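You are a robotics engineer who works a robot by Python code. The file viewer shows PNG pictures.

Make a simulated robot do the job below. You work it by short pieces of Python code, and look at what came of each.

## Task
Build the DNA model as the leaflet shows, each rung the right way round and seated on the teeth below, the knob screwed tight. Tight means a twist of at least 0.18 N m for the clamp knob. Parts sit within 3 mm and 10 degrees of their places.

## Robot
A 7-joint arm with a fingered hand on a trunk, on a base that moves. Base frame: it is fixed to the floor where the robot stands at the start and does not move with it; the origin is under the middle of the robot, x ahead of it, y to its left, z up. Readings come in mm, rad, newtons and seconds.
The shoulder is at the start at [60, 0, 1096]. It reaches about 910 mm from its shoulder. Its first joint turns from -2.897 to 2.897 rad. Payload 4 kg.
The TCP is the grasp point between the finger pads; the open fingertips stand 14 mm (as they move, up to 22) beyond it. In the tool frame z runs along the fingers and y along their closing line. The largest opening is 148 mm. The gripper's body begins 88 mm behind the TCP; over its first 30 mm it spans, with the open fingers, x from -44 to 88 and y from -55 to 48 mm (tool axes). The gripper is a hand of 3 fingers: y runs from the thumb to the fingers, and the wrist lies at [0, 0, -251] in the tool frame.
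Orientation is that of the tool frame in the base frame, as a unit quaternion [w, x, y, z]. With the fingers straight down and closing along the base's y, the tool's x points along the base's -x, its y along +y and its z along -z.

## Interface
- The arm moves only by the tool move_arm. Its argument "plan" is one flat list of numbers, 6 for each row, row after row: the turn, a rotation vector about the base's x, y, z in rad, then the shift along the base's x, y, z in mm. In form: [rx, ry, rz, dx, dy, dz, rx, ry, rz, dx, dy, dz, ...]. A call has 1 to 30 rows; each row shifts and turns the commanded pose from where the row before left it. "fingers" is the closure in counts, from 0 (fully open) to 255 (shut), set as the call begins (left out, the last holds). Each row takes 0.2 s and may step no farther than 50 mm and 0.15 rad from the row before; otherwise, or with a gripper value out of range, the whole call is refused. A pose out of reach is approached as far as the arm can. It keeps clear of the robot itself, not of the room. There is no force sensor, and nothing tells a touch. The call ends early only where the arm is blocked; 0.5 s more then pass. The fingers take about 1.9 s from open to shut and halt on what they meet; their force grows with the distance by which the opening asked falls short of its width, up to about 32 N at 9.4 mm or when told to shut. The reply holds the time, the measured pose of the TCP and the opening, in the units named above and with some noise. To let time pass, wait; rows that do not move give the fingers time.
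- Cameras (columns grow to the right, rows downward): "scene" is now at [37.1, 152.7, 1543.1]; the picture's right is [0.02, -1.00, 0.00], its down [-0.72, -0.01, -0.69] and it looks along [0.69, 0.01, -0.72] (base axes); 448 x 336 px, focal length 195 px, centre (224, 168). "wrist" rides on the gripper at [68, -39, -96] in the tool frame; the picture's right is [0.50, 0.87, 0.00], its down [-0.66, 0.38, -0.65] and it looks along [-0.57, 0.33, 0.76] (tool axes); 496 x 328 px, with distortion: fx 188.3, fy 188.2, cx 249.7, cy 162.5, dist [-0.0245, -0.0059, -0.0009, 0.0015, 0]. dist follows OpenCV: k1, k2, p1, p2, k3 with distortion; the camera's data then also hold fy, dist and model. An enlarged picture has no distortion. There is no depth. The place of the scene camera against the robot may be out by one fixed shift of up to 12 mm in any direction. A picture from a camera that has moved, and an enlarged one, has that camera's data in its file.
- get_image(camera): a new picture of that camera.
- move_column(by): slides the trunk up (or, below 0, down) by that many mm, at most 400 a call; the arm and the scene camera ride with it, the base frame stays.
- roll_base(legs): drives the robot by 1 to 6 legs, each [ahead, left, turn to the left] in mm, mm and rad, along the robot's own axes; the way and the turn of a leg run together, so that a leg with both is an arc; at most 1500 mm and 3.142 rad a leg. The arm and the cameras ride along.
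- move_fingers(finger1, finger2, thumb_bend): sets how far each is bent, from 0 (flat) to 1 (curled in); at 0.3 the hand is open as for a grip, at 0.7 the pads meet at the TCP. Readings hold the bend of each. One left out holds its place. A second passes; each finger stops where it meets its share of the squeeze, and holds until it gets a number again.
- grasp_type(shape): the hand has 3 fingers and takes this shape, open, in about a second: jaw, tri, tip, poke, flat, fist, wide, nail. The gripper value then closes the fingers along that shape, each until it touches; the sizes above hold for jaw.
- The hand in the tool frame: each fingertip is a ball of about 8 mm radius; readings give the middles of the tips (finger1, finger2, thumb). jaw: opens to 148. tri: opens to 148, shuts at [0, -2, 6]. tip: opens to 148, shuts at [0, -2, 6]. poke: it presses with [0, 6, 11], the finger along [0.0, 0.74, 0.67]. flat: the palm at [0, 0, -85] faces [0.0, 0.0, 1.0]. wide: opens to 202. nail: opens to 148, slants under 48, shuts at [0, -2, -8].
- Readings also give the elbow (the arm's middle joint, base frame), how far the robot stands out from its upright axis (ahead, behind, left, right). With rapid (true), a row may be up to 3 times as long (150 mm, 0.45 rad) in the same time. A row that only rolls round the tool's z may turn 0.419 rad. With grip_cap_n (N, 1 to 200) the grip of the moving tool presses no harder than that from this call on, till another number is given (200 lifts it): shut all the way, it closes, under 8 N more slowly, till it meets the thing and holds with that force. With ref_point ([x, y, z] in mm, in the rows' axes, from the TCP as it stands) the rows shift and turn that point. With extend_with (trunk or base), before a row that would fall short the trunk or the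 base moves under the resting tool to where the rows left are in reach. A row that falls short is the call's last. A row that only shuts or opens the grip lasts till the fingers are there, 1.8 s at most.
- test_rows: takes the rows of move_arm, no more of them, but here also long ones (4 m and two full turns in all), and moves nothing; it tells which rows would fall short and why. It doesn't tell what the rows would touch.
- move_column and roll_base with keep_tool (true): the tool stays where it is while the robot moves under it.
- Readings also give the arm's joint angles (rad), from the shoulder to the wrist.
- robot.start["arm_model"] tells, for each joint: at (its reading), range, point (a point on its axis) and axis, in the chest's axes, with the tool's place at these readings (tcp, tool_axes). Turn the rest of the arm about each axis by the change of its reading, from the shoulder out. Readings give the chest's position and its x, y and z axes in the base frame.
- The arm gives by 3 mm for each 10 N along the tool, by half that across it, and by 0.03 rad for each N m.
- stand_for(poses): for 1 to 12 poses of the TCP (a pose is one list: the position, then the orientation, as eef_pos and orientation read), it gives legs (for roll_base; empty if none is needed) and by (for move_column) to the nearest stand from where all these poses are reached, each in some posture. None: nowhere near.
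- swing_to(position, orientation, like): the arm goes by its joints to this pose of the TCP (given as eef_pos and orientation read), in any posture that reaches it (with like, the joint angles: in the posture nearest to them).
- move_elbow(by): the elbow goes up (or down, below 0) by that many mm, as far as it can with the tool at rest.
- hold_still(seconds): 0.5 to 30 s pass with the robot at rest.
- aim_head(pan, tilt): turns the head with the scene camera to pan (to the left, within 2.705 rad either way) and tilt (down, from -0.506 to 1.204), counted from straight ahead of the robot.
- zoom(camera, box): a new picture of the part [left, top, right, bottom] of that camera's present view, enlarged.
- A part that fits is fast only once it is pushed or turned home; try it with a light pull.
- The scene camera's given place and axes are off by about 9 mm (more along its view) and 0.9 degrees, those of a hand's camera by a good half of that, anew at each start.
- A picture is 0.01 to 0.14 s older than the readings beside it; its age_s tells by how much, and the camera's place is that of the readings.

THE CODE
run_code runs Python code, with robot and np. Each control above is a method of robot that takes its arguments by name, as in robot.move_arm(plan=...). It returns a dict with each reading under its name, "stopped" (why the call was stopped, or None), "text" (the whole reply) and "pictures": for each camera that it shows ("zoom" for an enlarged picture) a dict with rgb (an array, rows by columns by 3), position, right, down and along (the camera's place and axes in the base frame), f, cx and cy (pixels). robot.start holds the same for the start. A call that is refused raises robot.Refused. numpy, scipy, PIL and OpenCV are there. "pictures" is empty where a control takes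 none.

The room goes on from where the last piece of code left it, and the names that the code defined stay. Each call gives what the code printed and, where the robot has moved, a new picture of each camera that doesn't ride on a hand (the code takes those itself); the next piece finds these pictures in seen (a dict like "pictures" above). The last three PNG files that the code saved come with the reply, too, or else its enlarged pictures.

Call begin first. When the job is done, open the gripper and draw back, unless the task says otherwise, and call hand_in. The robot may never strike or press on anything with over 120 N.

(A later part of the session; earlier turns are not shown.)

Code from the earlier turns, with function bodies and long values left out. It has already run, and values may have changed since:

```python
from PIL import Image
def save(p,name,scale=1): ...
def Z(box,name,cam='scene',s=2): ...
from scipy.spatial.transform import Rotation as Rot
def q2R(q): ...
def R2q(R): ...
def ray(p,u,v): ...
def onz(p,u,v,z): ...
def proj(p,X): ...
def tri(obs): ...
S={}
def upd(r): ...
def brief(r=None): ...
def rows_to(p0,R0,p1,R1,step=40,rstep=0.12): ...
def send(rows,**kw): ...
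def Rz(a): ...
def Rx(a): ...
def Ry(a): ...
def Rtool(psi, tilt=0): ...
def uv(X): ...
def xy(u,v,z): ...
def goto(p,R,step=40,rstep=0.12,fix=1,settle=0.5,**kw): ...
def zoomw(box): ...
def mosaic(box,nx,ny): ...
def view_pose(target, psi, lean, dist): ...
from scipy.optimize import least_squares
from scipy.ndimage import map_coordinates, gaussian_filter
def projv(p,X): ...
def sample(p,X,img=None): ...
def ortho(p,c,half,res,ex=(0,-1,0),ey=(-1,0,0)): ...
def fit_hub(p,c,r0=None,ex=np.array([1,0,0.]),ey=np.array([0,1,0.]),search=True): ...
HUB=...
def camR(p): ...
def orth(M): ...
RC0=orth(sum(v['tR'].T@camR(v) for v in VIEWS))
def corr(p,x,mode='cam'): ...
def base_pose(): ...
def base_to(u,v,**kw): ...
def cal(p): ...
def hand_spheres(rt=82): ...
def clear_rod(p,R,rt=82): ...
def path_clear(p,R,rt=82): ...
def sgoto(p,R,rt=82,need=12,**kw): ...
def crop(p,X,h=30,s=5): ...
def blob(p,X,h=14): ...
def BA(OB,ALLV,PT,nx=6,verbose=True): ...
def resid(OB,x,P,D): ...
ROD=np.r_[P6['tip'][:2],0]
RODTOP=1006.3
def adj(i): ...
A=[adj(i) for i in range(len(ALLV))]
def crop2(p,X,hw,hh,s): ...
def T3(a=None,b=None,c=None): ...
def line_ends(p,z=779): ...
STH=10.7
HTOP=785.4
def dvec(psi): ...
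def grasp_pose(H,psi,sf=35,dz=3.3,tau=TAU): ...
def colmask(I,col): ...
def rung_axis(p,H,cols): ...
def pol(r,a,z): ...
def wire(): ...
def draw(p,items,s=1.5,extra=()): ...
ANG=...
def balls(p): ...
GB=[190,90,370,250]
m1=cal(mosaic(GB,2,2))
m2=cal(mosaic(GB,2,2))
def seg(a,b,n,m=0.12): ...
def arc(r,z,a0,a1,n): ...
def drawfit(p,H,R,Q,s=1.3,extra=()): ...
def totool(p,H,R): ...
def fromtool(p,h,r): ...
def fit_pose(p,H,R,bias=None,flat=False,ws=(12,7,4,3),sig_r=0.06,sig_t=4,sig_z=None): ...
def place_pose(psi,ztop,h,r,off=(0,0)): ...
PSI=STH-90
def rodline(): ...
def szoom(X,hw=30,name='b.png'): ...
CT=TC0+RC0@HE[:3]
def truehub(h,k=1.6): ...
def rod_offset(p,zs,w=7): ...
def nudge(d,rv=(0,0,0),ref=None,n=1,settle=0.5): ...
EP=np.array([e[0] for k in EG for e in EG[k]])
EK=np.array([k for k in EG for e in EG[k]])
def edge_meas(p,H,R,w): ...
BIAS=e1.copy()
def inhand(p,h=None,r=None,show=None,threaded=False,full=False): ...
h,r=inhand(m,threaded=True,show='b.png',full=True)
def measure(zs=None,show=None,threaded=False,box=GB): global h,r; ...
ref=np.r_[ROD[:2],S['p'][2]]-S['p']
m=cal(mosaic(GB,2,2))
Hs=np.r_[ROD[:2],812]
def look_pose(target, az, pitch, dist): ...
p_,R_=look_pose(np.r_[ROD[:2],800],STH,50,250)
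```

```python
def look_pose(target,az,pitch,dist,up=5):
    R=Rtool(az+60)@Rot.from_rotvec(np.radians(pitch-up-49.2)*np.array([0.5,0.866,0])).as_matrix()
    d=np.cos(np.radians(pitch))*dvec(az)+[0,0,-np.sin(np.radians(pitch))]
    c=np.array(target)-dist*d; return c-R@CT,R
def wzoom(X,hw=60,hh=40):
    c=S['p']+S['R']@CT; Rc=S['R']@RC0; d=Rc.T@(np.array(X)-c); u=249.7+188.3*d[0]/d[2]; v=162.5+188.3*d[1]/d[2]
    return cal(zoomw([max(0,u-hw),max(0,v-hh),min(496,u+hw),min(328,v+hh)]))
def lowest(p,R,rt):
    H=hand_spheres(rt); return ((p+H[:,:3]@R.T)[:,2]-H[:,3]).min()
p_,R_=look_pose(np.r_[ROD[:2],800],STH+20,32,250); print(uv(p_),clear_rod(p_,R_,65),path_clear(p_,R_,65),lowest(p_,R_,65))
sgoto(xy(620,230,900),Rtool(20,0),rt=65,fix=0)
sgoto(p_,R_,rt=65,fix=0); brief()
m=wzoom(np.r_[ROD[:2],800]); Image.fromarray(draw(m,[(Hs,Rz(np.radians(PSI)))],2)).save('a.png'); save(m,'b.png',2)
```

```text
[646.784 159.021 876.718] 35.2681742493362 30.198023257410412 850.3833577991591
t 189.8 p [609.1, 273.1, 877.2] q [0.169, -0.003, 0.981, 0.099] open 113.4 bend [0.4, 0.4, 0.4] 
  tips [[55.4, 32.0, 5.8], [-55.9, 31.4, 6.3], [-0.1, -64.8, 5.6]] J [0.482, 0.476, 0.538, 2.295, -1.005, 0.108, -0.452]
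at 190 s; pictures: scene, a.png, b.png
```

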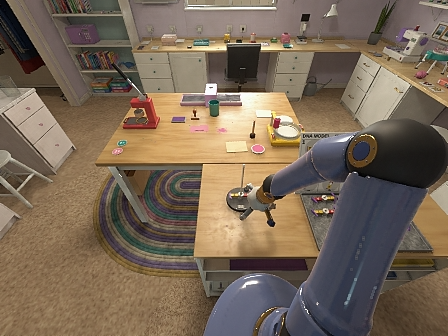

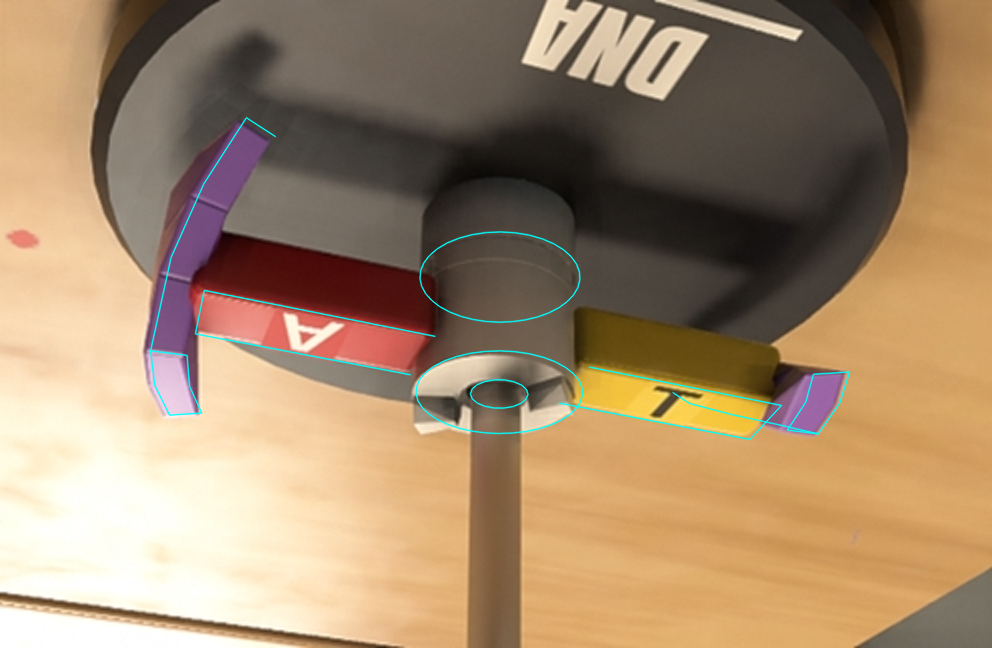

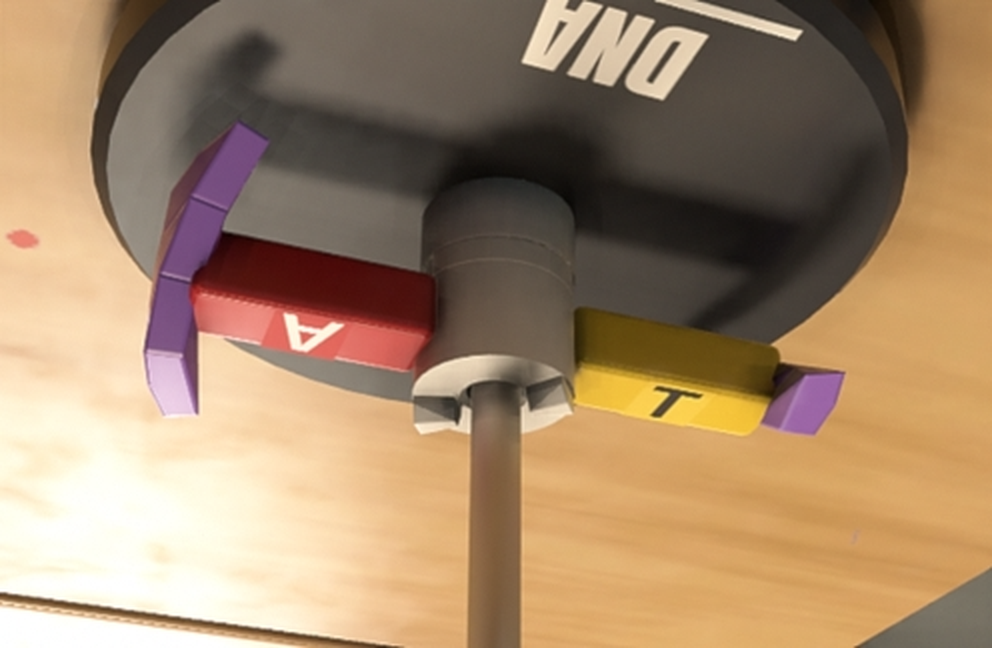

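```python
sgoto(xy(560,100,930),Rtool(70),rt=65,fix=0)
upd(robot.move_arm(plan=[0]*6,fingers=0))
base_to(160,-300)
goto(xy(600,-400,920),Rtool(70)@Rot.from_rotvec(np.radians(8)*np.array([0.5,0.866,0])).as_matrix(),fix=0); brief()
ma=cal(mosaic([110,60,390,328],2,3)); save(ma,'a.png')
goto(xy(600,-270,930),Rtool(60)@Rot.from_rotvec(np.radians(8)*np.array([0.5,0.866,0])).as_matrix(),fix=0); brief()
mb=cal(mosaic([110,60,390,328],2,3)); save(mb,'b.png')
COLS={'AT1':'AT','AT2':'TA','GC1':'GC','AT3':'TA','GC2':'CG','GC3':'CG','AT5':'TA','GC4':'GC'}
for mm in (ma,mb):
  for n in COLS:
    q=projv(mm,HUB[n]); H_,W_=mm['rgb'].shape[:2]
    if not(90<q[0]<W_-90 and 30<q[1]<H_-30): continue
    f=fit_hub(mm,HUB[n])
    if f is None: continue
    try: print(n,f[0],uv(f[0]),round(f[1],2),f[2],rung_axis(mm,f[0],COLS[n])[0])
    except Exception as ex: print(n,ex)
```

```text
base [ 159.811 -303.811 1095.1  ] 10.31099578904899
t 197.5 p [663.1, -285.1, 917.1] q [-0.066, 0.172, 0.983, -0.024] open 146.4 bend [0.29, 0.3, 0.31] 
  tips [[70.6, 40.2, 5.2], [-70.5, 41.8, 5.4], [-0.3, -82.1, 6.3]] J [0.895, 0.625, 0.855, 1.941, -0.572, 0.997, -0.78]
t 199.2 p [637.7, -152.5, 932.1] q [-0.068, 0.258, 0.964, -0.017] open 146.4 bend [0.29, 0.3, 0.31] 
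  tips [[70.6, 40.2, 5.2], [-70.5, 41.8, 5.4], [-0.3, -82.1, 6.3]] J [0.621, 0.572, 0.878, 1.974, -0.463, 0.97, -0.367]
AT2 [ 786.822 -184.174  785.4  ] [ 740.083 -324.477  785.4  ] 13.08 0.85 -81.8107419363044
GC1 [ 782.355 -340.917  785.4  ] [ 707.127 -477.781  785.4  ] 13.1 0.7583333333333333 -55.69310633861562
GC2 [ 723.828 -195.926  785.4  ] [ 676.002 -324.552  785.4  ] 13.08 0.8916666666666667 -75.9812113788907
GC3 [ 660.693 -207.77   785.4  ] [ 611.766 -324.693  785.4  ] 13.09 0.9333333333333333 -80.97326978026517
AT5 [ 686.969 -347.691  785.4  ] [ 612.104 -467.06   785.4  ] 13.06 0.7583333333333333 -76.28735613215122
AT1 [772.726 -62.847 785.4  ] [ 748.334 -202.612  785.4  ] 13.18 0.8083333333333333 -74.22617690735458
AT2 [ 787.173 -184.575  785.4  ] [ 740.356 -324.936  785.4  ] 13.15 0.7833333333333333 -81.27748001039774
GC1 [ 782.608 -342.15   785.4  ] [ 707.151 -479.039  785.4  ] 13.17 0.7416666666666667 -55.80419540332698
AT3 [697.568 -55.898 785.4  ] [ 675.701 -182.083  785.4  ] 13.19 0.8666666666666667 -77.04933605792354
GC2 [ 723.892 -196.448  785.4  ] [ 675.971 -325.077  785.4  ] 13.12 0.7583333333333333 -77.7330924017626
GC3 [ 660.486 -208.31   785.4  ] [ 611.465 -325.185  785.4  ] 13.13 0.7666666666666667 -81.36578481028008
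at 199 s; pictures: scene, a.png, b.png
```

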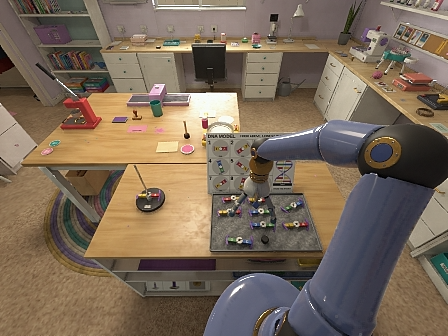

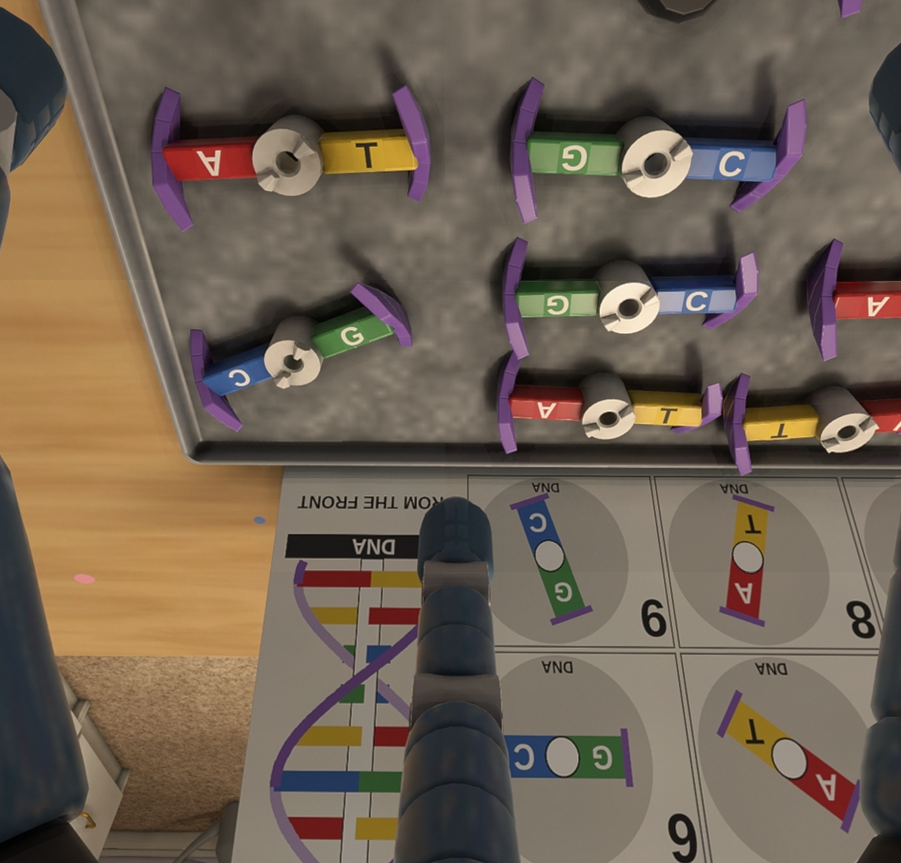

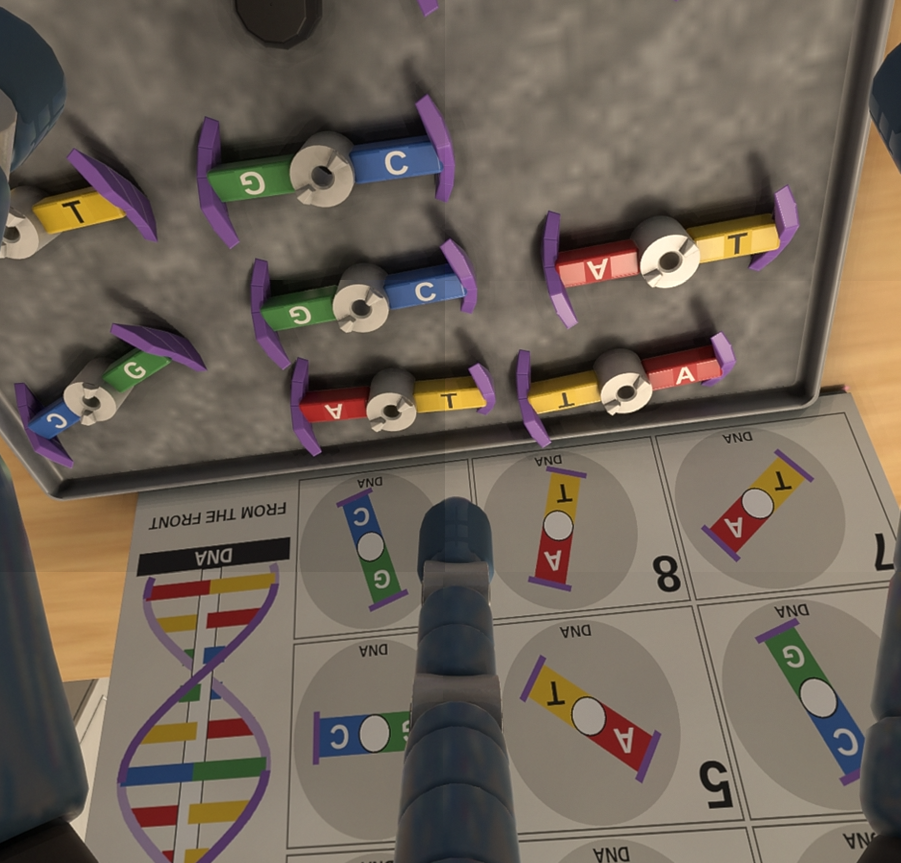

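```python
LP=[]
for n,a,b in [('9',(549,556),(370,547)),('8',(747,557),(558,526)),('6',(562,756),(374,733)),('5',(789,759),(589,716)),('bar',(286,558),(139,576)),('traycorner',(193,460),(56,497))]:
    X,e=tri([(ma,*a),(mb,*b)]); print(n,uv(X),e); LP.append(uv(X))
LP=np.array(LP[:5]); LK=np.linalg.lstsq(np.c_[np.ones(5),LP[:,1]+300,LP[:,2]-760],LP[:,0],rcond=None)[0]; print(LK)
HUB['AT2']=np.array([787.0,-184.4,HTOP]);HUB['AT1']=np.array([772.9,-63,HTOP]);HUB['GC1']=np.array([782.5,-341.3,HTOP]);HUB['AT5']=np.array([687.1,-347.8,HTOP])
ANG.update(AT2=-81.5,AT1=-74.2,GC1=-55.7,AT5=-76.3)
def clear_leaf(p,R,rt):
    H=hand_spheres(rt); X=p+H[:,:3]@R.T; U=np.array([uv(x) for x in X]); d=(LK[0]+LK[1]*(U[:,1]+300)+LK[2]*(U[:,2]-760)-U[:,0])/np.hypot(1,LK[2])-H[:,3]
    return d.min(),H[d.argmin()]
for n in ('AT2','AT1'):
    p_,R_=grasp_pose(HUB[n],ANG[n]+180); print(n,clear_leaf(p_,R_,25))
```

```text
9 [ 811.558 -351.021  811.904] [0.31, 0.31]
8 [ 812.718 -246.422  810.657] [0.41, 0.41]
6 [ 855.205 -350.805  887.084] [0.48, 0.48]
5 [ 856.659 -246.054  886.606] [0.35, 0.35]
bar [ 813.946 -489.444  812.641] [0.17, 0.17]
traycorner [ 778.944 -543.861  776.451] [0.1, 0.1]
[783.169   0.002   0.574]
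AT2 (np.float64(19.354229301006836), array([-47.631,  27.5  , -42.   ,  11.   ]))
AT1 (np.float64(9.523290440952366), array([-34.641,  20.   , -18.   ,  10.   ]))
at 199 s; pictures: none, as the robot has not moved
```

```python
upd(robot.move_arm(plan=[0]*12,fingers=195))
p_,R_=grasp_pose(HUB['AT2'],ANG['AT2']+180)
goto(p_+[-10,0,70],R_,fix=0); brief()
m=cal(mosaic([130,20,430,260],2,2)); Image.fromarray(draw(m,[(HUB[n],Rz(np.radians(ANG[n]))) for n in ('AT2','GC2')],1.3)).save('a.png')
def joint(p,u,v,side=9.5):
    o,d=ray(p,u,v); o=p['tR'].T@(o-p['tp']); d=p['tR'].T@d; nrm=np.array([0.5,-0.866,0]); t=(side-o@nrm)/(d@nrm); X=o+t*d; return X@np.array([0.866,0.5,0]),X[2]
print(m['f'],m['cx'],m['cy'])
k=m['f']/470.0
print(joint(m1,643/1.3,178/1.3),joint(m2,542/1.3,213/1.3),joint(m2,818/1.3,356/1.3,10.5))
```

```text
t 203.9 p [782.1, -231.5, 849.6] q [-0.005, -0.071, 0.995, 0.069] open 34.8 bend [0.61, 0.61, 0.6] 
  tips [[22.6, 12.8, 5.4], [-22.2, 12.9, 5.9], [-0.2, -25.6, 6.5]] J [0.768, 1.014, 0.892, 1.583, -0.745, 0.946, -1.211]
462.6 294.0691449814126 350.0823154540626
(np.float64(41.530797550544875), np.float64(-11.808026301245746)) (np.float64(31.770478109253972), np.float64(-10.398164854189403)) (np.float64(45.73313958481344), np.float64(-41.27707362034415))
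at 204 s; pictures: scene, a.png
```

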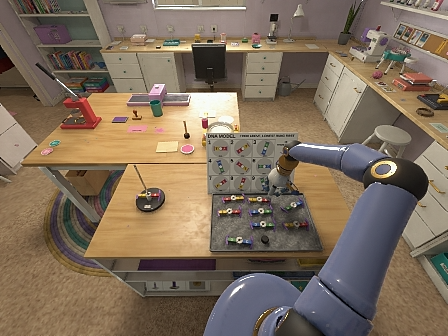

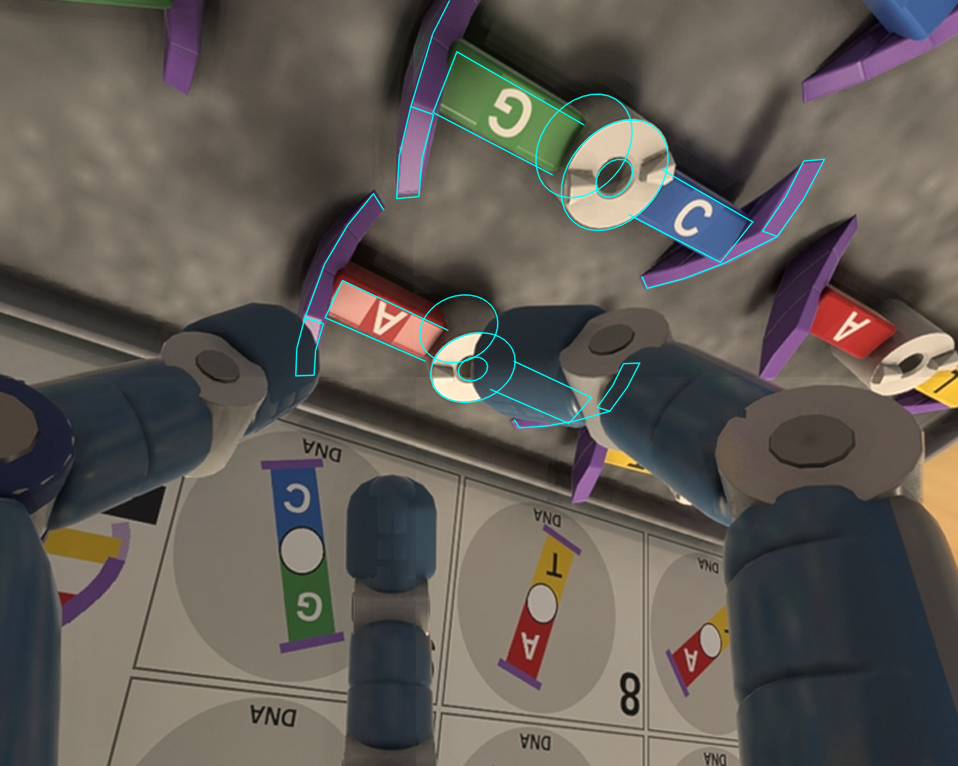

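```python
def refine(n,psi,show='a.png',occl=True):
    m=cal(mosaic(GB,2,2)); b=BIAS.copy()
    if occl: b[(EK=='rim')&(EP[:,1]>0)]=np.nan
    H,R,e,Q,sd=fit_pose(m,HUB[n],Rz(np.radians(psi)),bias=b,flat=True,ws=(16,11,8,8),sig_t=2,sig_z=0.003,sig_r=0.03)
    a=Rot.from_matrix(R).as_euler('xyz',degrees=True)[2]; e=e-b
    print('refine',H-HUB[n],'yaw',round(a,2),'med %.2f'%np.nanmedian(np.abs(e)))
    if show: Image.fromarray(drawfit(m,H,R,Q,1.3,balls(m))).save(show)
    return H,a,m
def hand_spheres(rt=82):
    L=[]
    for a in np.radians([30,150,270]):
        e=np.array([np.cos(a),np.sin(a),0]); k=max(0.5*rt+41,46); dj=rt+17 if rt<40 else rt+17*(82-rt)/42
        pts=[(rt,6,8.5),((rt+dj)/2,-3,10),(dj,-12,11.5),((dj+k)/2,-27,10),(k,-43,13),((k+38)/2,-65,12),(38,-88,12)]
        for r_,z,rad in pts: L.append(np.r_[e*r_+[0,0,z],rad])
    for z in (-100,-120,-140): 
        for a in np.radians(np.arange(0,360,15)): L.append([37*np.cos(a),37*np.sin(a),z,12])
    for z in (-170,-200,-230,-260): L.append([0,0,z,48])
    L.append([72,-41,-103,22])
    return np.array(L)
psi=ANG['AT2']+180; p_,R_=grasp_pose(HUB['AT2'],psi); print(clear_leaf(p_,R_,25))
goto(p_+[0,0,24],R_,step=15,fix=1); brief(); print(S['p']-p_)
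H,psi,m=refine('AT2',psi)
```

```text
(np.float64(13.448194953348136), array([-36.373,  21.   , -12.   ,  11.5  ]))
t 206.6 p [794.8, -227.2, 806.5] q [-0.006, -0.075, 0.995, 0.069] open 34.8 bend [0.61, 0.61, 0.6] 
  tips [[22.6, 12.8, 5.4], [-22.2, 12.9, 5.9], [-0.2, -25.6, 6.5]] J [0.714, 1.107, 0.834, 1.518, -0.784, 0.902, -1.222]
[ 1.236  1.123 24.064]
refine [ 0.719  2.12  -0.001] yaw 97.58 med 0.88
at 207 s; pictures: scene, a.png
```

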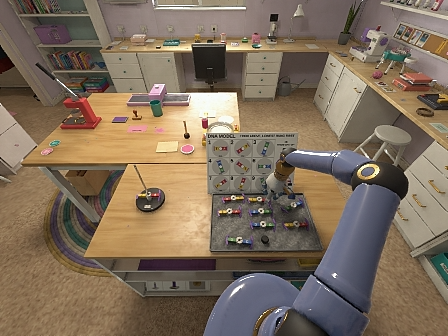

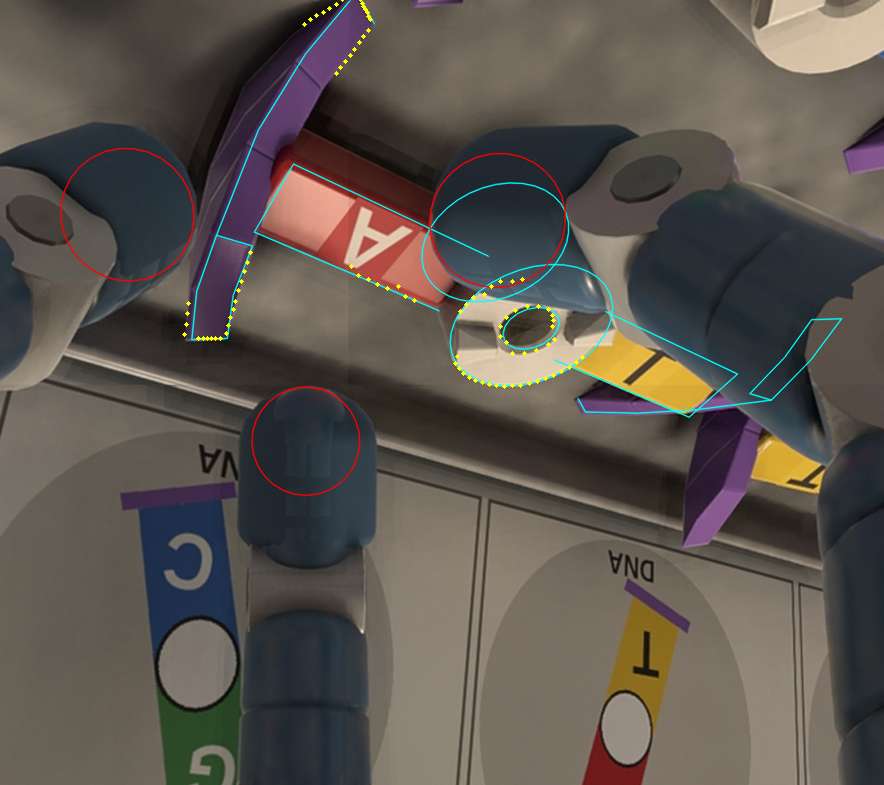

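```python
def pick(H,psi,cap=8,back=(0,0,0),dz=3.6):
    global h,r
    p_,R_=grasp_pose(H,psi,dz=dz); d=p_-S['p']; rv=Rot.from_matrix(R_@S['R'].T).as_rotvec()
    send([list(rv/2)+[d[0]/2,d[1]/2,-2]]*2+[[0,0,0,0,0,(d[2]+4)/6]]*6); upd(robot.hold_still(seconds=0.5)); print('at grasp',S['p']-p_)
    upd(robot.move_arm(plan=[0]*18,fingers=255,grip_cap_n=cap)); upd(robot.hold_still(seconds=1.5)); print(S['r']['opening'],S['r']['fingertips'])
    send([[0,0,0,0,0,3]]*4+[[0,0,0,back[0]/4,back[1]/4,12]]*4); upd(robot.hold_still(seconds=0.5)); brief()
    m=cal(mosaic(GB,2,2)); h,r=inhand(m,show='a.png')
pick(H,psi)
```

```text
at grasp [-1.976 -2.397  0.965]
14.7 [[14.0, 8.1, 5.1], [-12.1, 7.2, 5.9], [0.3, -13.1, 5.5]]
t 214.4 p [793.5, -228.6, 839.8] q [-0.002, -0.065, 0.995, 0.07] open 14.7 bend [0.66, 0.67, 0.66] 
  tips [[13.2, 7.7, 5.5], [-12.3, 6.0, 5.8], [0.3, -13.1, 5.5]] J [0.74, 1.049, 0.88, 1.538, -0.761, 0.946, -1.199]
in hand [-1.91 49.62  4.19] rel [ 1.5  0.2 -2.9] world [ 788.9 -179.1  842.6] [ 1.1 -0.1 95. ] med 0.38 inl 0.81
at 214 s; pictures: scene, a.png
```

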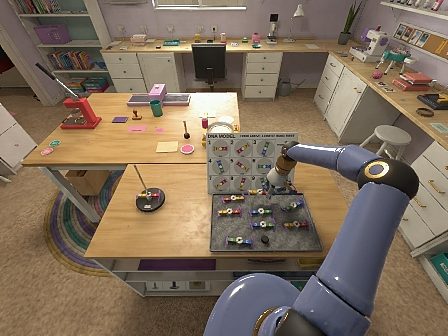

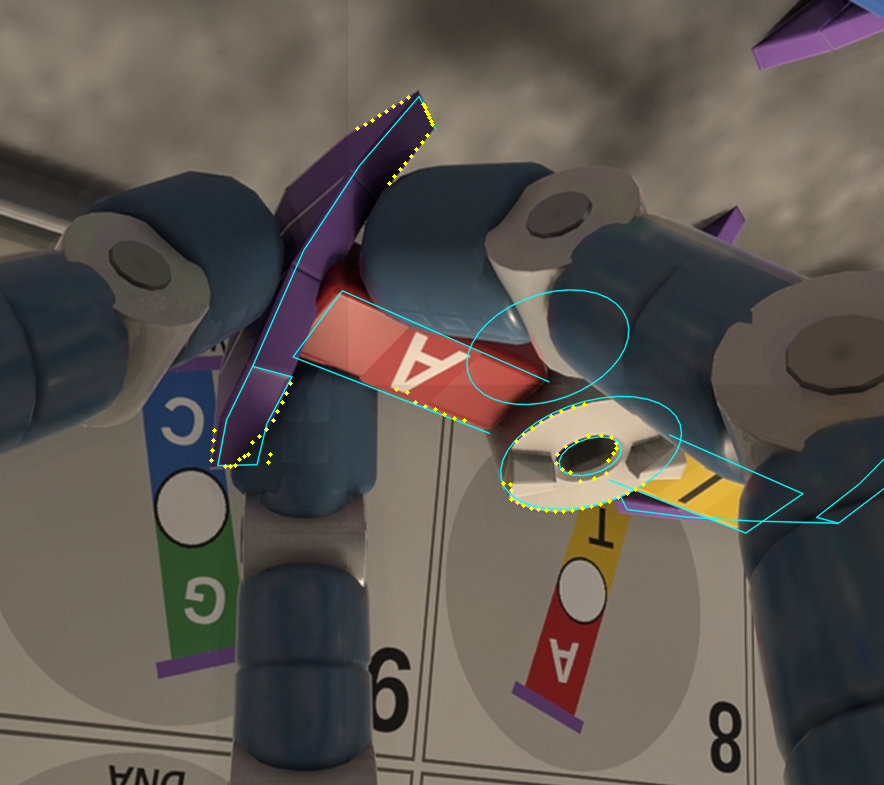

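```python
def disc_edges(p,rd,zd,w=8,span=95):
    d=ROD[:2]-p['position'][:2]; a0=np.degrees(np.arctan2(d[1],d[0])); an=a0+np.linspace(-span,span,70)
    X=np.array([pol(rd,a,zd) for a in an])+ROD; Xo=np.array([pol(rd+1,a,zd) for a in an])+ROD; Xt=np.array([pol(rd,a+1,zd) for a in an])+ROD
    q=projv(p,X); t=projv(p,Xt)-q; t/=np.linalg.norm(t,axis=1)[:,None]; n=np.c_[-t[:,1],t[:,0]]; n*=np.sign((n*(projv(p,Xo)-q)).sum(1))[:,None]
    s=np.arange(-w,w+0.01,0.125); Q=q[:,None]+n[:,None]*s[None,:,None]; I=p['rgb'].astype(float)
    H_,W_=I.shape[:2]; ok=(Q[...,0].min(1)>1)&(Q[...,1].min(1)>1)&(Q[...,0].max(1)<W_-1)&(Q[...,1].max(1)<H_-1)
    P=np.stack([map_coordinates(I[...,c],[Q[...,1]-0.5,Q[...,0]-0.5],order=1,mode='nearest') for c in range(3)],-1)
    G=np.gradient(gaussian_filter(P[...,0],(0,5)),axis=1); j=G.argmax(1)
    ins=P[:,:8].mean(1); out=P[:,-8:].mean(1)
    ok&=(np.ptp(ins,axis=1)<28)&(out[:,0]-out[:,2]>30)&(out[:,0]>ins[:,0]+35)&(out[:,1]>out[:,2]+15)&(j>6)&(j<len(s)-7)
    return X[ok],(q+n*s[j][:,None])[ok],n[ok],an[ok]
E=[(A[i],)+disc_edges(A[i],66.5,778) for i in range(7,14)]
def res(x):
    return np.concatenate([((Q-projv(p,np.array([pol(x[0],a,x[1]) for a in an])+ROD+[x[2],x[3],0]))*n).sum(1) for p,X,Q,n,an in E])
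s=least_squares(res,[66.5,778,0,0],loss='cauchy',f_scale=0.3); print(s.x,np.median(np.abs(s.fun)),[len(e[1]) for e in E]); DISC=s.x.copy()
def rod_pts(p,zs):
    out=[]
    for z in zs:
        c,e,rr,q=rod_offset(p,np.arange(z-8,z+9,2))
        if q>1.1: out.append((np.r_[ROD[:2],z],projv(p,np.r_[ROD[:2],z]+c*e),e))
    return out
def shifted(p,x):
    w=dict(p); dR=Rot.from_rotvec(x[3:]).as_matrix(); tp=p['tp']+x[:3]
    w.update(tp=tp,tR=dR@p['tR'],position=tp+dR@(p['position']-p['tp']),right=dR@p['right'],down=dR@p['down'],along=dR@p['along']); return w
def locate(p,zs):
    X,Q,n,an=disc_edges(p,DISC[0],DISC[1],w=9); X=X+[DISC[2],DISC[3],0]; RP=rod_pts(p,zs)
    def res(x):
        w=shifted(p,x); e=((Q-projv(w,X))*n).sum(1)/0.6 if len(X) else np.zeros(0); e2=[]
        for P,q,ee in RP:
            t=projv(w,P+[0,0,1])-projv(w,P); t/=np.linalg.norm(t); e2.append((q-projv(w,P))@np.array([-t[1],t[0]])/0.5)
        e=np.r_[e,e2]; e=np.sign(e)*1.5*np.sqrt(np.log1p((e/1.5)**2))
        return np.r_[e,x/np.r_[[0.8]*3,[0.0018]*3]]
    s=least_squares(res,np.zeros(6),x_scale=np.r_[[1]*3,[0.002]*3]); sd=np.sqrt(np.diag(np.linalg.inv(s.jac.T@s.jac)))
    print('   locate',s.x[:3].round(2),(s.x[3:]*1000).round(1),'sd',sd[:3].round(2),'n',len(X),len(RP),'med %.2f'%np.median(np.abs(s.fun[:-6])))
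    return s.x
goto(xy(640,-330,900),S['R'],fix=0,step=30)
PSI=STH-90+36
goto(xy(600,-330,1070),Rtool(30,8),fix=0,step=30); goto(xy(600,-280,1070),Rtool(PSI,8),fix=0,step=30)
base_to(160,135); brief()
off,B,R,m=measure(show='a.png')
```

```text
[ 67.809 775.093   0.11   -0.33 ] 0.16197364454238167 [66, 66, 27, 64, 64, 60, 66]
base [ 158.336  134.905 1095.7  ] 10.8357558327269
t 226.1 p [559.1, 268.1, 1069.0] q [0.063, 0.914, 0.4, 0.03] open 13.6 bend [0.66, 0.67, 0.67] 
  tips [[13.2, 7.7, 5.5], [-11.3, 6.9, 6.0], [-0.1, -12.0, 5.0]] J [0.895, 0.131, 1.115, 1.969, -0.279, 1.07, 1.278]
in hand [-1.47 50.94  4.36] rel [ 2.1 -0.1 -2.1] world [ 595.6  232.4 1071.8] [  2.3  -0.4 -44.3] med 0.61 inl 0.73
   bottom z 1049.8 off [-106.3   -96.02]
at 226 s; pictures: scene, a.png
```

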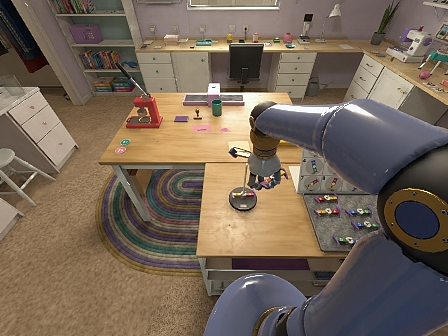

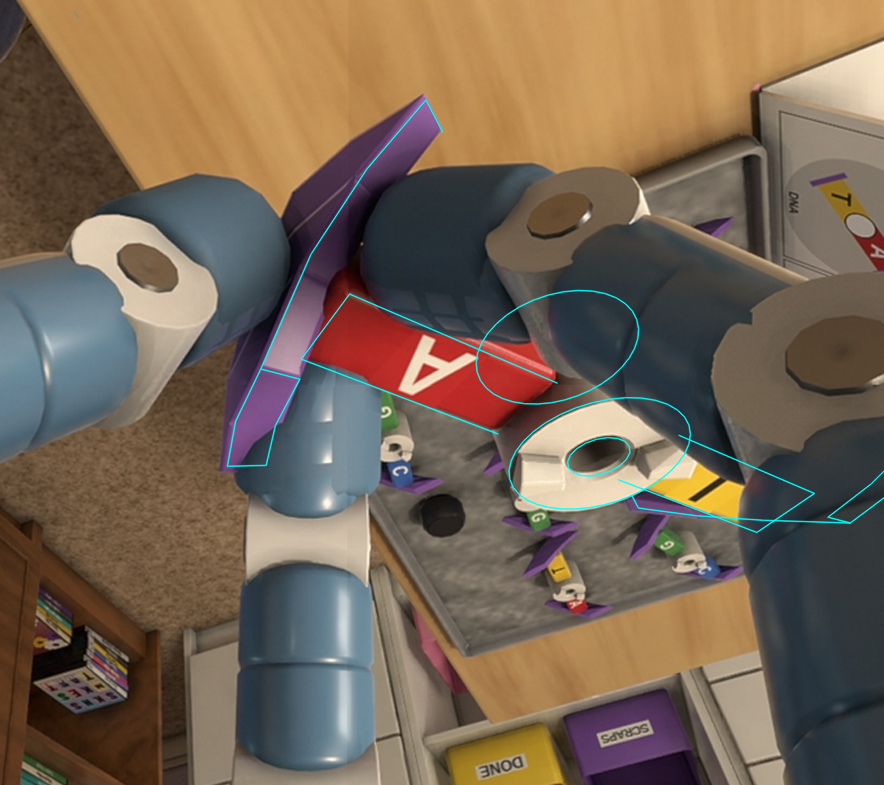

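```python
DB=[150,0,330,125]
def locate_now(zs=None):
    md=cal(zoomw(DB)); return md,locate(md,np.arange(870,960,10) if zs is None else zs)
def align(psi,gap=6,iters=3,tol=0.5,zs=None):
    global h,r
    for it in range(iters):
        md,x=locate_now(zs); m=cal(mosaic(GB,2,2)); m=shifted(m,x); h,r=inhand(m,h,r); H,R=fromtool(m,h,r); B=H-22*R[:,2]
        d=np.r_[ROD[:2],RODTOP+gap]-B; rv=Rot.from_matrix(Rz(np.radians(psi))@R.T).as_rotvec()
        print('   need',d.round(2),np.degrees(rv).round(1))
        if np.linalg.norm(d[:2])<tol and np.linalg.norm(rv[:2])<0.02 and abs(rv[2])<0.035 and abs(d[2])<2: break
        if it==iters-1: break
        nudge(d,rv*0.8,ref=B-m['tp'],n=int(max(1,np.ceil(np.linalg.norm(d)/6))))
    I=draw(m,[(H,R)],1.0,rodline()); J=draw(shifted(md,x),[],1.3,rodline()+[np.array([pol(DISC[0],a,DISC[1]) for a in range(0,361,5)])+ROD+[DISC[2],DISC[3],0]])
    o=np.zeros((max(I.shape[0],J.shape[0]),I.shape[1]+J.shape[1],3),np.uint8); o[:I.shape[0],:I.shape[1]]=I; o[:J.shape[0],I.shape[1]:]=J; Image.fromarray(o).save('a.png')
    return B,d
p_,R_=place_pose(PSI,RODTOP+22+28,h,r); sgoto(p_,R_,rt=17,step=30,fix=0)
p_,R_=place_pose(PSI,RODTOP+22+9,h,r); sgoto(p_,R_,rt=17,step=10,fix=0,need=4); brief()
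B,d=align(PSI,iters=4)
pz=szoom(np.r_[ROD[:2],1005],20)
```

```text
t 229.5 p [665.5, 363.3, 1034.4] q [0.067, 0.911, 0.408, 0.011] open 14.5 bend [0.66, 0.67, 0.66] 
  tips [[13.2, 7.7, 5.5], [-11.6, 6.8, 5.5], [0.2, -13.4, 4.1]] J [0.325, 0.665, 0.908, 1.457, -0.67, 1.314, 1.588]
   locate [ 0.   -0.82 -0.05] [-1.1 -0.6 -0.2] sd [0.19 0.5  0.52] n 51 9 med 0.12
in hand [-1.71 51.16  4.88] rel [ 3.5  0.8 -1.9] world [ 702.6  327.  1036.3] [  1.4   0.9 -43.3] med 0.60 inl 0.76
   need [-0.13  1.35 -2.04] [-1.6  0.3  0.1]
   locate [-0.57 -0.04 -0.36] [ 0.6 -1.2 -0.1] sd [0.19 0.5  0.51] n 52 9 med 0.16
in hand [-1.57 51.11  4.8 ] rel [ 3.5  0.9 -1.8] world [ 702.7  328.8 1033.9] [  0.4   0.6 -43.4] med 0.61 inl 0.75
   need [ 0.04 -0.1   0.43] [-0.7 -0.1  0.1]
at 231 s; pictures: scene, a.png, b.png
```

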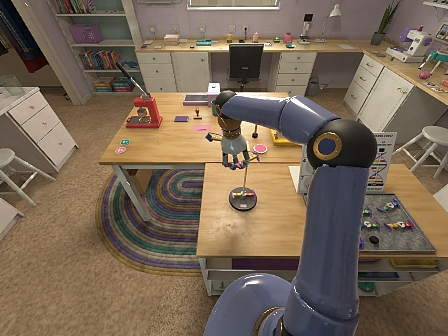

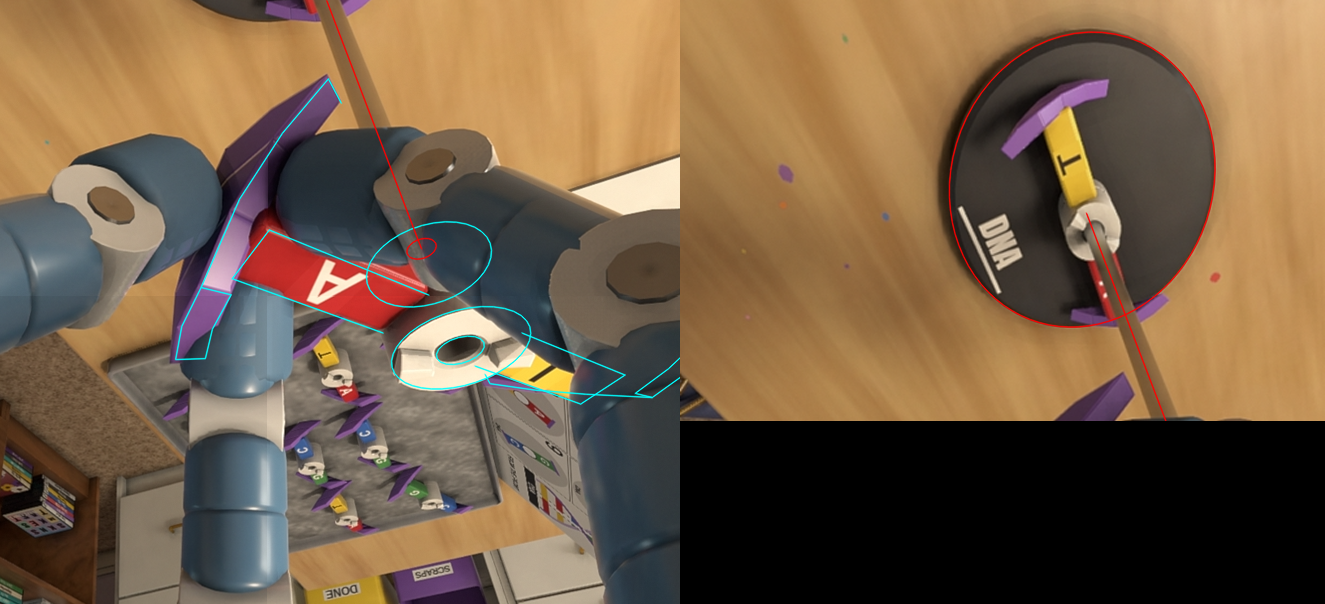

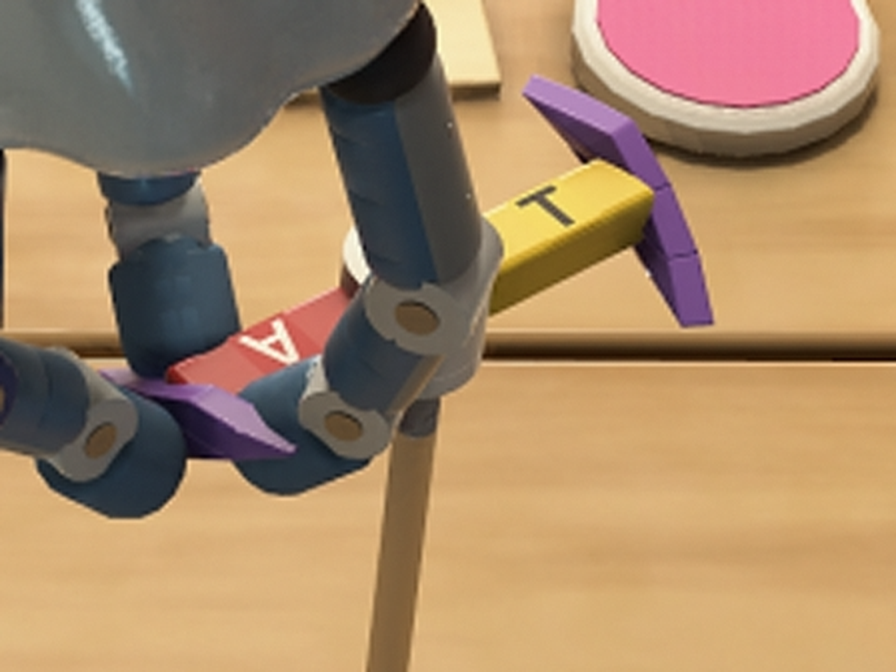

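```python
def scene_overlay(pz,items,name='b.png',zs=np.arange(930,985,2)):
    w=dict(pz); 
    for i in range(2):
        d=np.r_[ROD[:2]-w['position'][:2],0]; d/=np.linalg.norm(d)
        c,e,rr,q=rod_offset(w,zs,w=22); w['position']=w['position']-c*e; print('scene rod',round(c,2),round(q,2))
    Image.fromarray(draw(w,items,2,rodline())).save(name); return w
m=cal(mosaic(GB,2,2)); md,x=locate_now(); m=shifted(m,x); h,r=inhand(m,h,r,show='a.png',full=True)
w=scene_overlay(pz,[fromtool(m,h,r)])
```

```text
locate [-0.56 -0.04 -0.37] [ 0.6 -1.2 -0.1] sd [0.19 0.5  0.51] n 52 9 med 0.18
in hand [-1.56 51.11  4.79] rel [ 3.4  0.9 -1.8] world [ 702.7  328.8 1033.8] [  0.4   0.6 -43.4] med 0.58 inl 0.74
rim [-7.1 -3.9 -6.7  0.8  0.5  0.6  0.6  0.5  0.4  0.4  0.4  0.1 -0.  -0.  -0.1 -0.3 -0.3 -0.5 -0.5 -0.6 -0.   0.1  0.2 -0.2 -0.3 -0.5 -0.8 -1.1]
bore [-0.4 -0.4 -0.   4.5  0.5 -0.  -0.4 -0.8 -1.  -0.3 -0.1 -0.2 -0.2 -0.4 -0.4 -0.3]
topend [ 3.2 -3.2 -6.6 -7.7 -8.5 -8.8]
topin [-0.9 -0.6  0.5  0.6  1.9  6.2  8.2 -7.6 -8.2 -9. ]
lowend [-0.3 -0.2 -0.1 -0.2 -0.1 -0.1  0. ]
lowin [1.  1.  1.2 1.1 1.1 0.6 3.4 5.6]
lowout [-0.7 -0.7 -0.9 -1.  -0.7 -0.9 -1.  -1.1]
topout [ 0.3  0.3  0.3 -0.1]
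arm [-3.3 -0.2  0.5  0.7 -0.2 -0.6 -0.6 -0.6]
scene rod 3.8 1.93
scene rod 0.0 1.93
at 231 s; pictures: a.png, b.png
```

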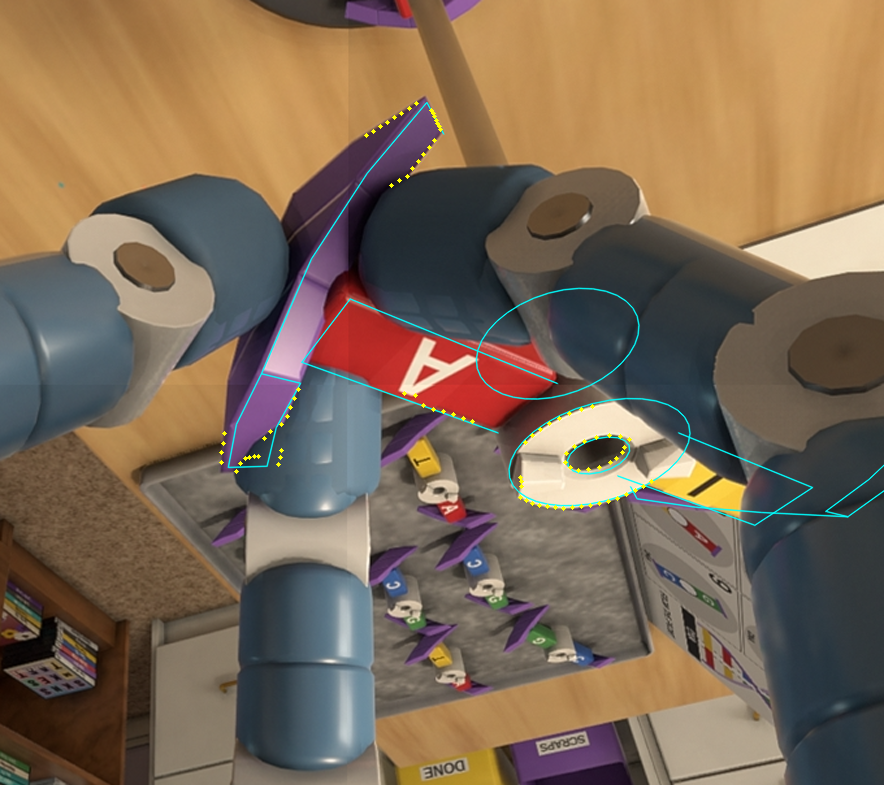

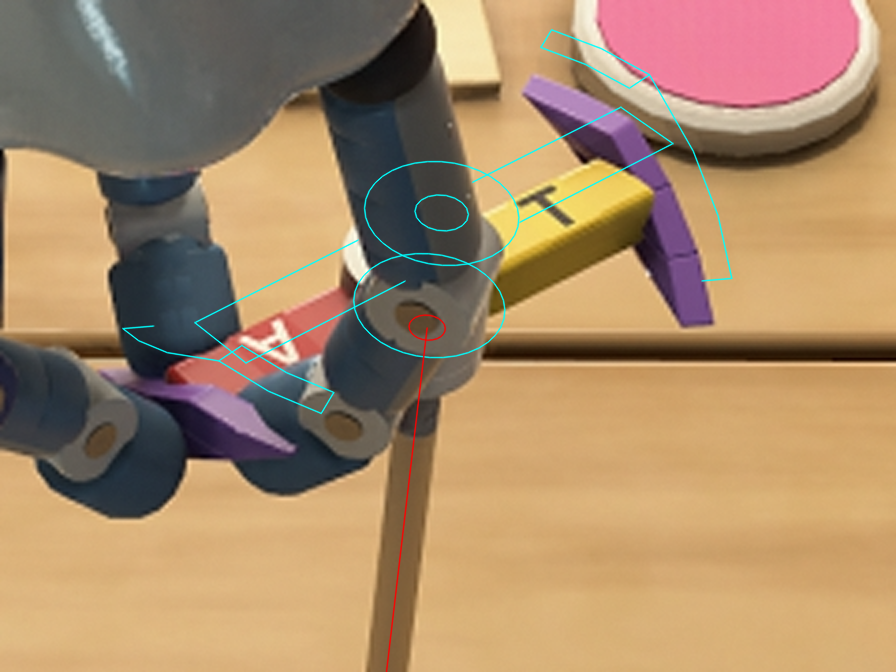

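```python
nudge([0.1,-2.4,0])
B,d=align(PSI,iters=1)
pz=szoom(np.r_[ROD[:2],1005],20,None)
m=cal(mosaic(GB,2,2)); md,x=locate_now(); m=shifted(m,x); h,r=inhand(m,h,r)
w=scene_overlay(pz,[fromtool(m,h,r)],zs=np.arange(950,975,2))
```

```text
locate [ 0.28 -0.38 -0.23] [-0.3 -1.3 -0. ] sd [0.19 0.5  0.53] n 51 9 med 0.16
in hand [-1.44 51.11  4.74] rel [ 3.3  0.8 -1.7] world [ 702.2  327.3 1034.8] [  0.2   0.5 -43.3] med 0.59 inl 0.74
   need [ 0.52  1.43 -0.48] [-0.5 -0.2  0. ]
   locate [ 0.28 -0.37 -0.24] [-0.3 -1.2 -0. ] sd [0.19 0.5  0.53] n 51 9 med 0.14
in hand [-1.43 51.09  4.72] rel [ 3.3  0.8 -1.7] world [ 702.2  327.4 1034.8] [  0.2   0.5 -43.3] med 0.51 inl 0.76
scene rod 3.8 1.9
scene rod 0.0 1.9
at 232 s; pictures: scene, a.png, b.png
```

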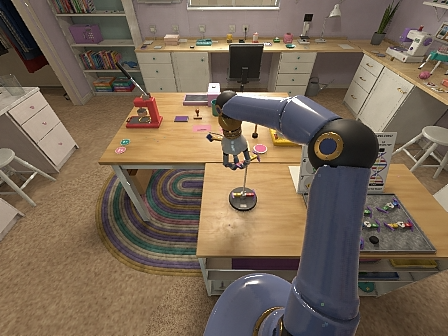

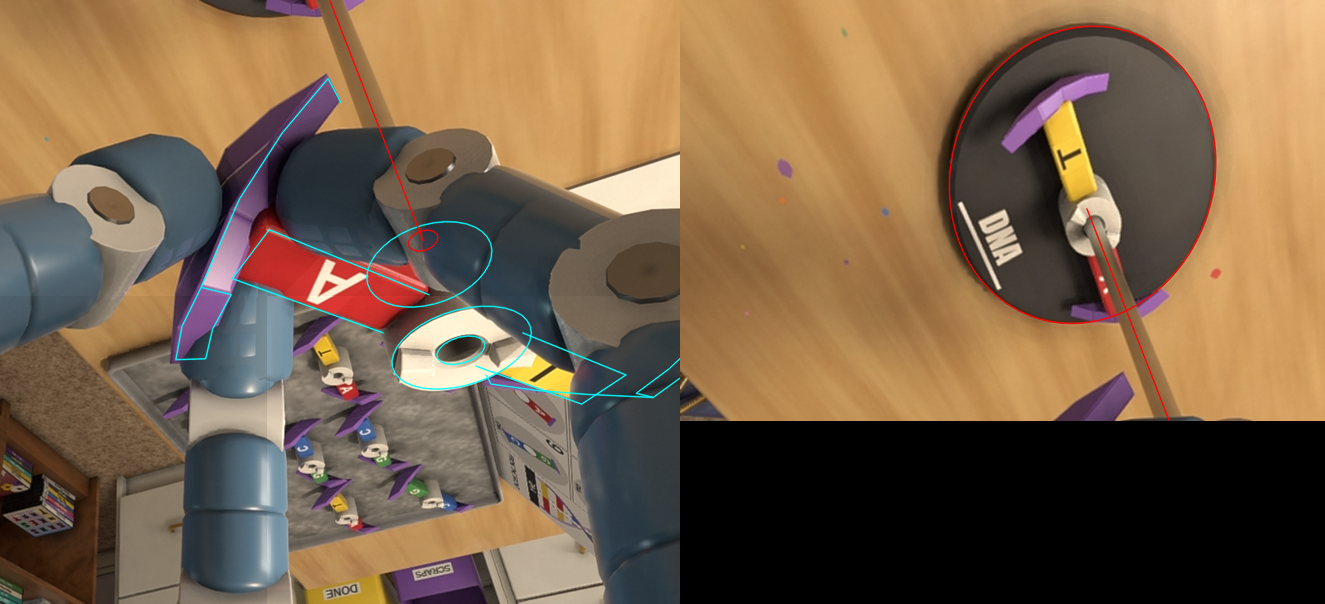

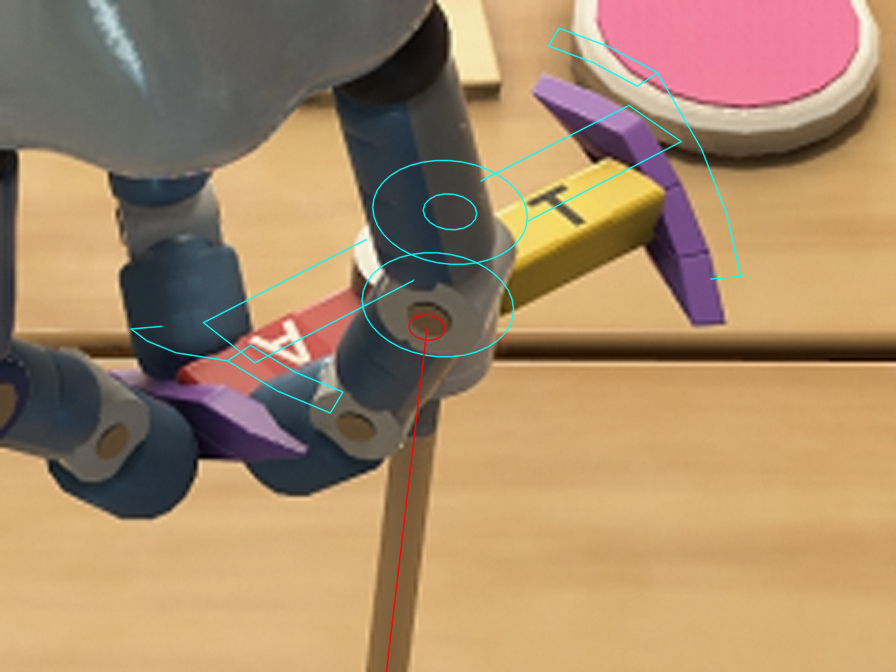

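```python
nudge([0.4,-0.4,0]); nudge([0,0,-15],n=10)
B,d=align(PSI,gap=-9,iters=1,zs=np.arange(860,945,10))
nudge([0,0,-8],n=5)
B,d=align(PSI,gap=-17,iters=1,zs=np.arange(860,935,10)); brief()
pz=szoom(np.r_[ROD[:2],1005],20)
```

```text
locate [-0.86  0.07 -0.65] [ 0.3  1.  -0.1] sd [0.18 0.49 0.48] n 53 9 med 0.17
in hand [-1.48 51.23  4.8 ] rel [ 3.2  0.8 -1.9] world [ 703.3  326.9 1019. ] [  0.1   0.3 -43.4] med 0.59 inl 0.75
   need [-0.61  1.96  0.27] [-0.3 -0.2  0.1]
   locate [ 0.03 -0.38  0.23] [-0.5 -0.1 -0.1] sd [0.19 0.48 0.48] n 52 8 med 0.14
in hand [-0.43 51.48  3.94] rel [ 3.4 -0.7 -0.6] world [ 703.1  326.8 1011.1] [  0.3  -1.1 -41.9] med 0.61 inl 0.69
   need [-0.86  2.29  0.17] [ 0.5  1.  -1.4]
t 237.6 p [664.9, 361.8, 1007.5] q [0.075, 0.91, 0.408, 0.005] open 14.8 bend [0.66, 0.67, 0.66] 
  tips [[13.4, 7.0, 5.2], [-11.5, 6.7, 6.5], [-0.2, -12.8, 6.0]] J [0.3, 0.691, 0.873, 1.489, -0.696, 1.272, 1.614]
at 238 s; pictures: scene, a.png, b.png
```

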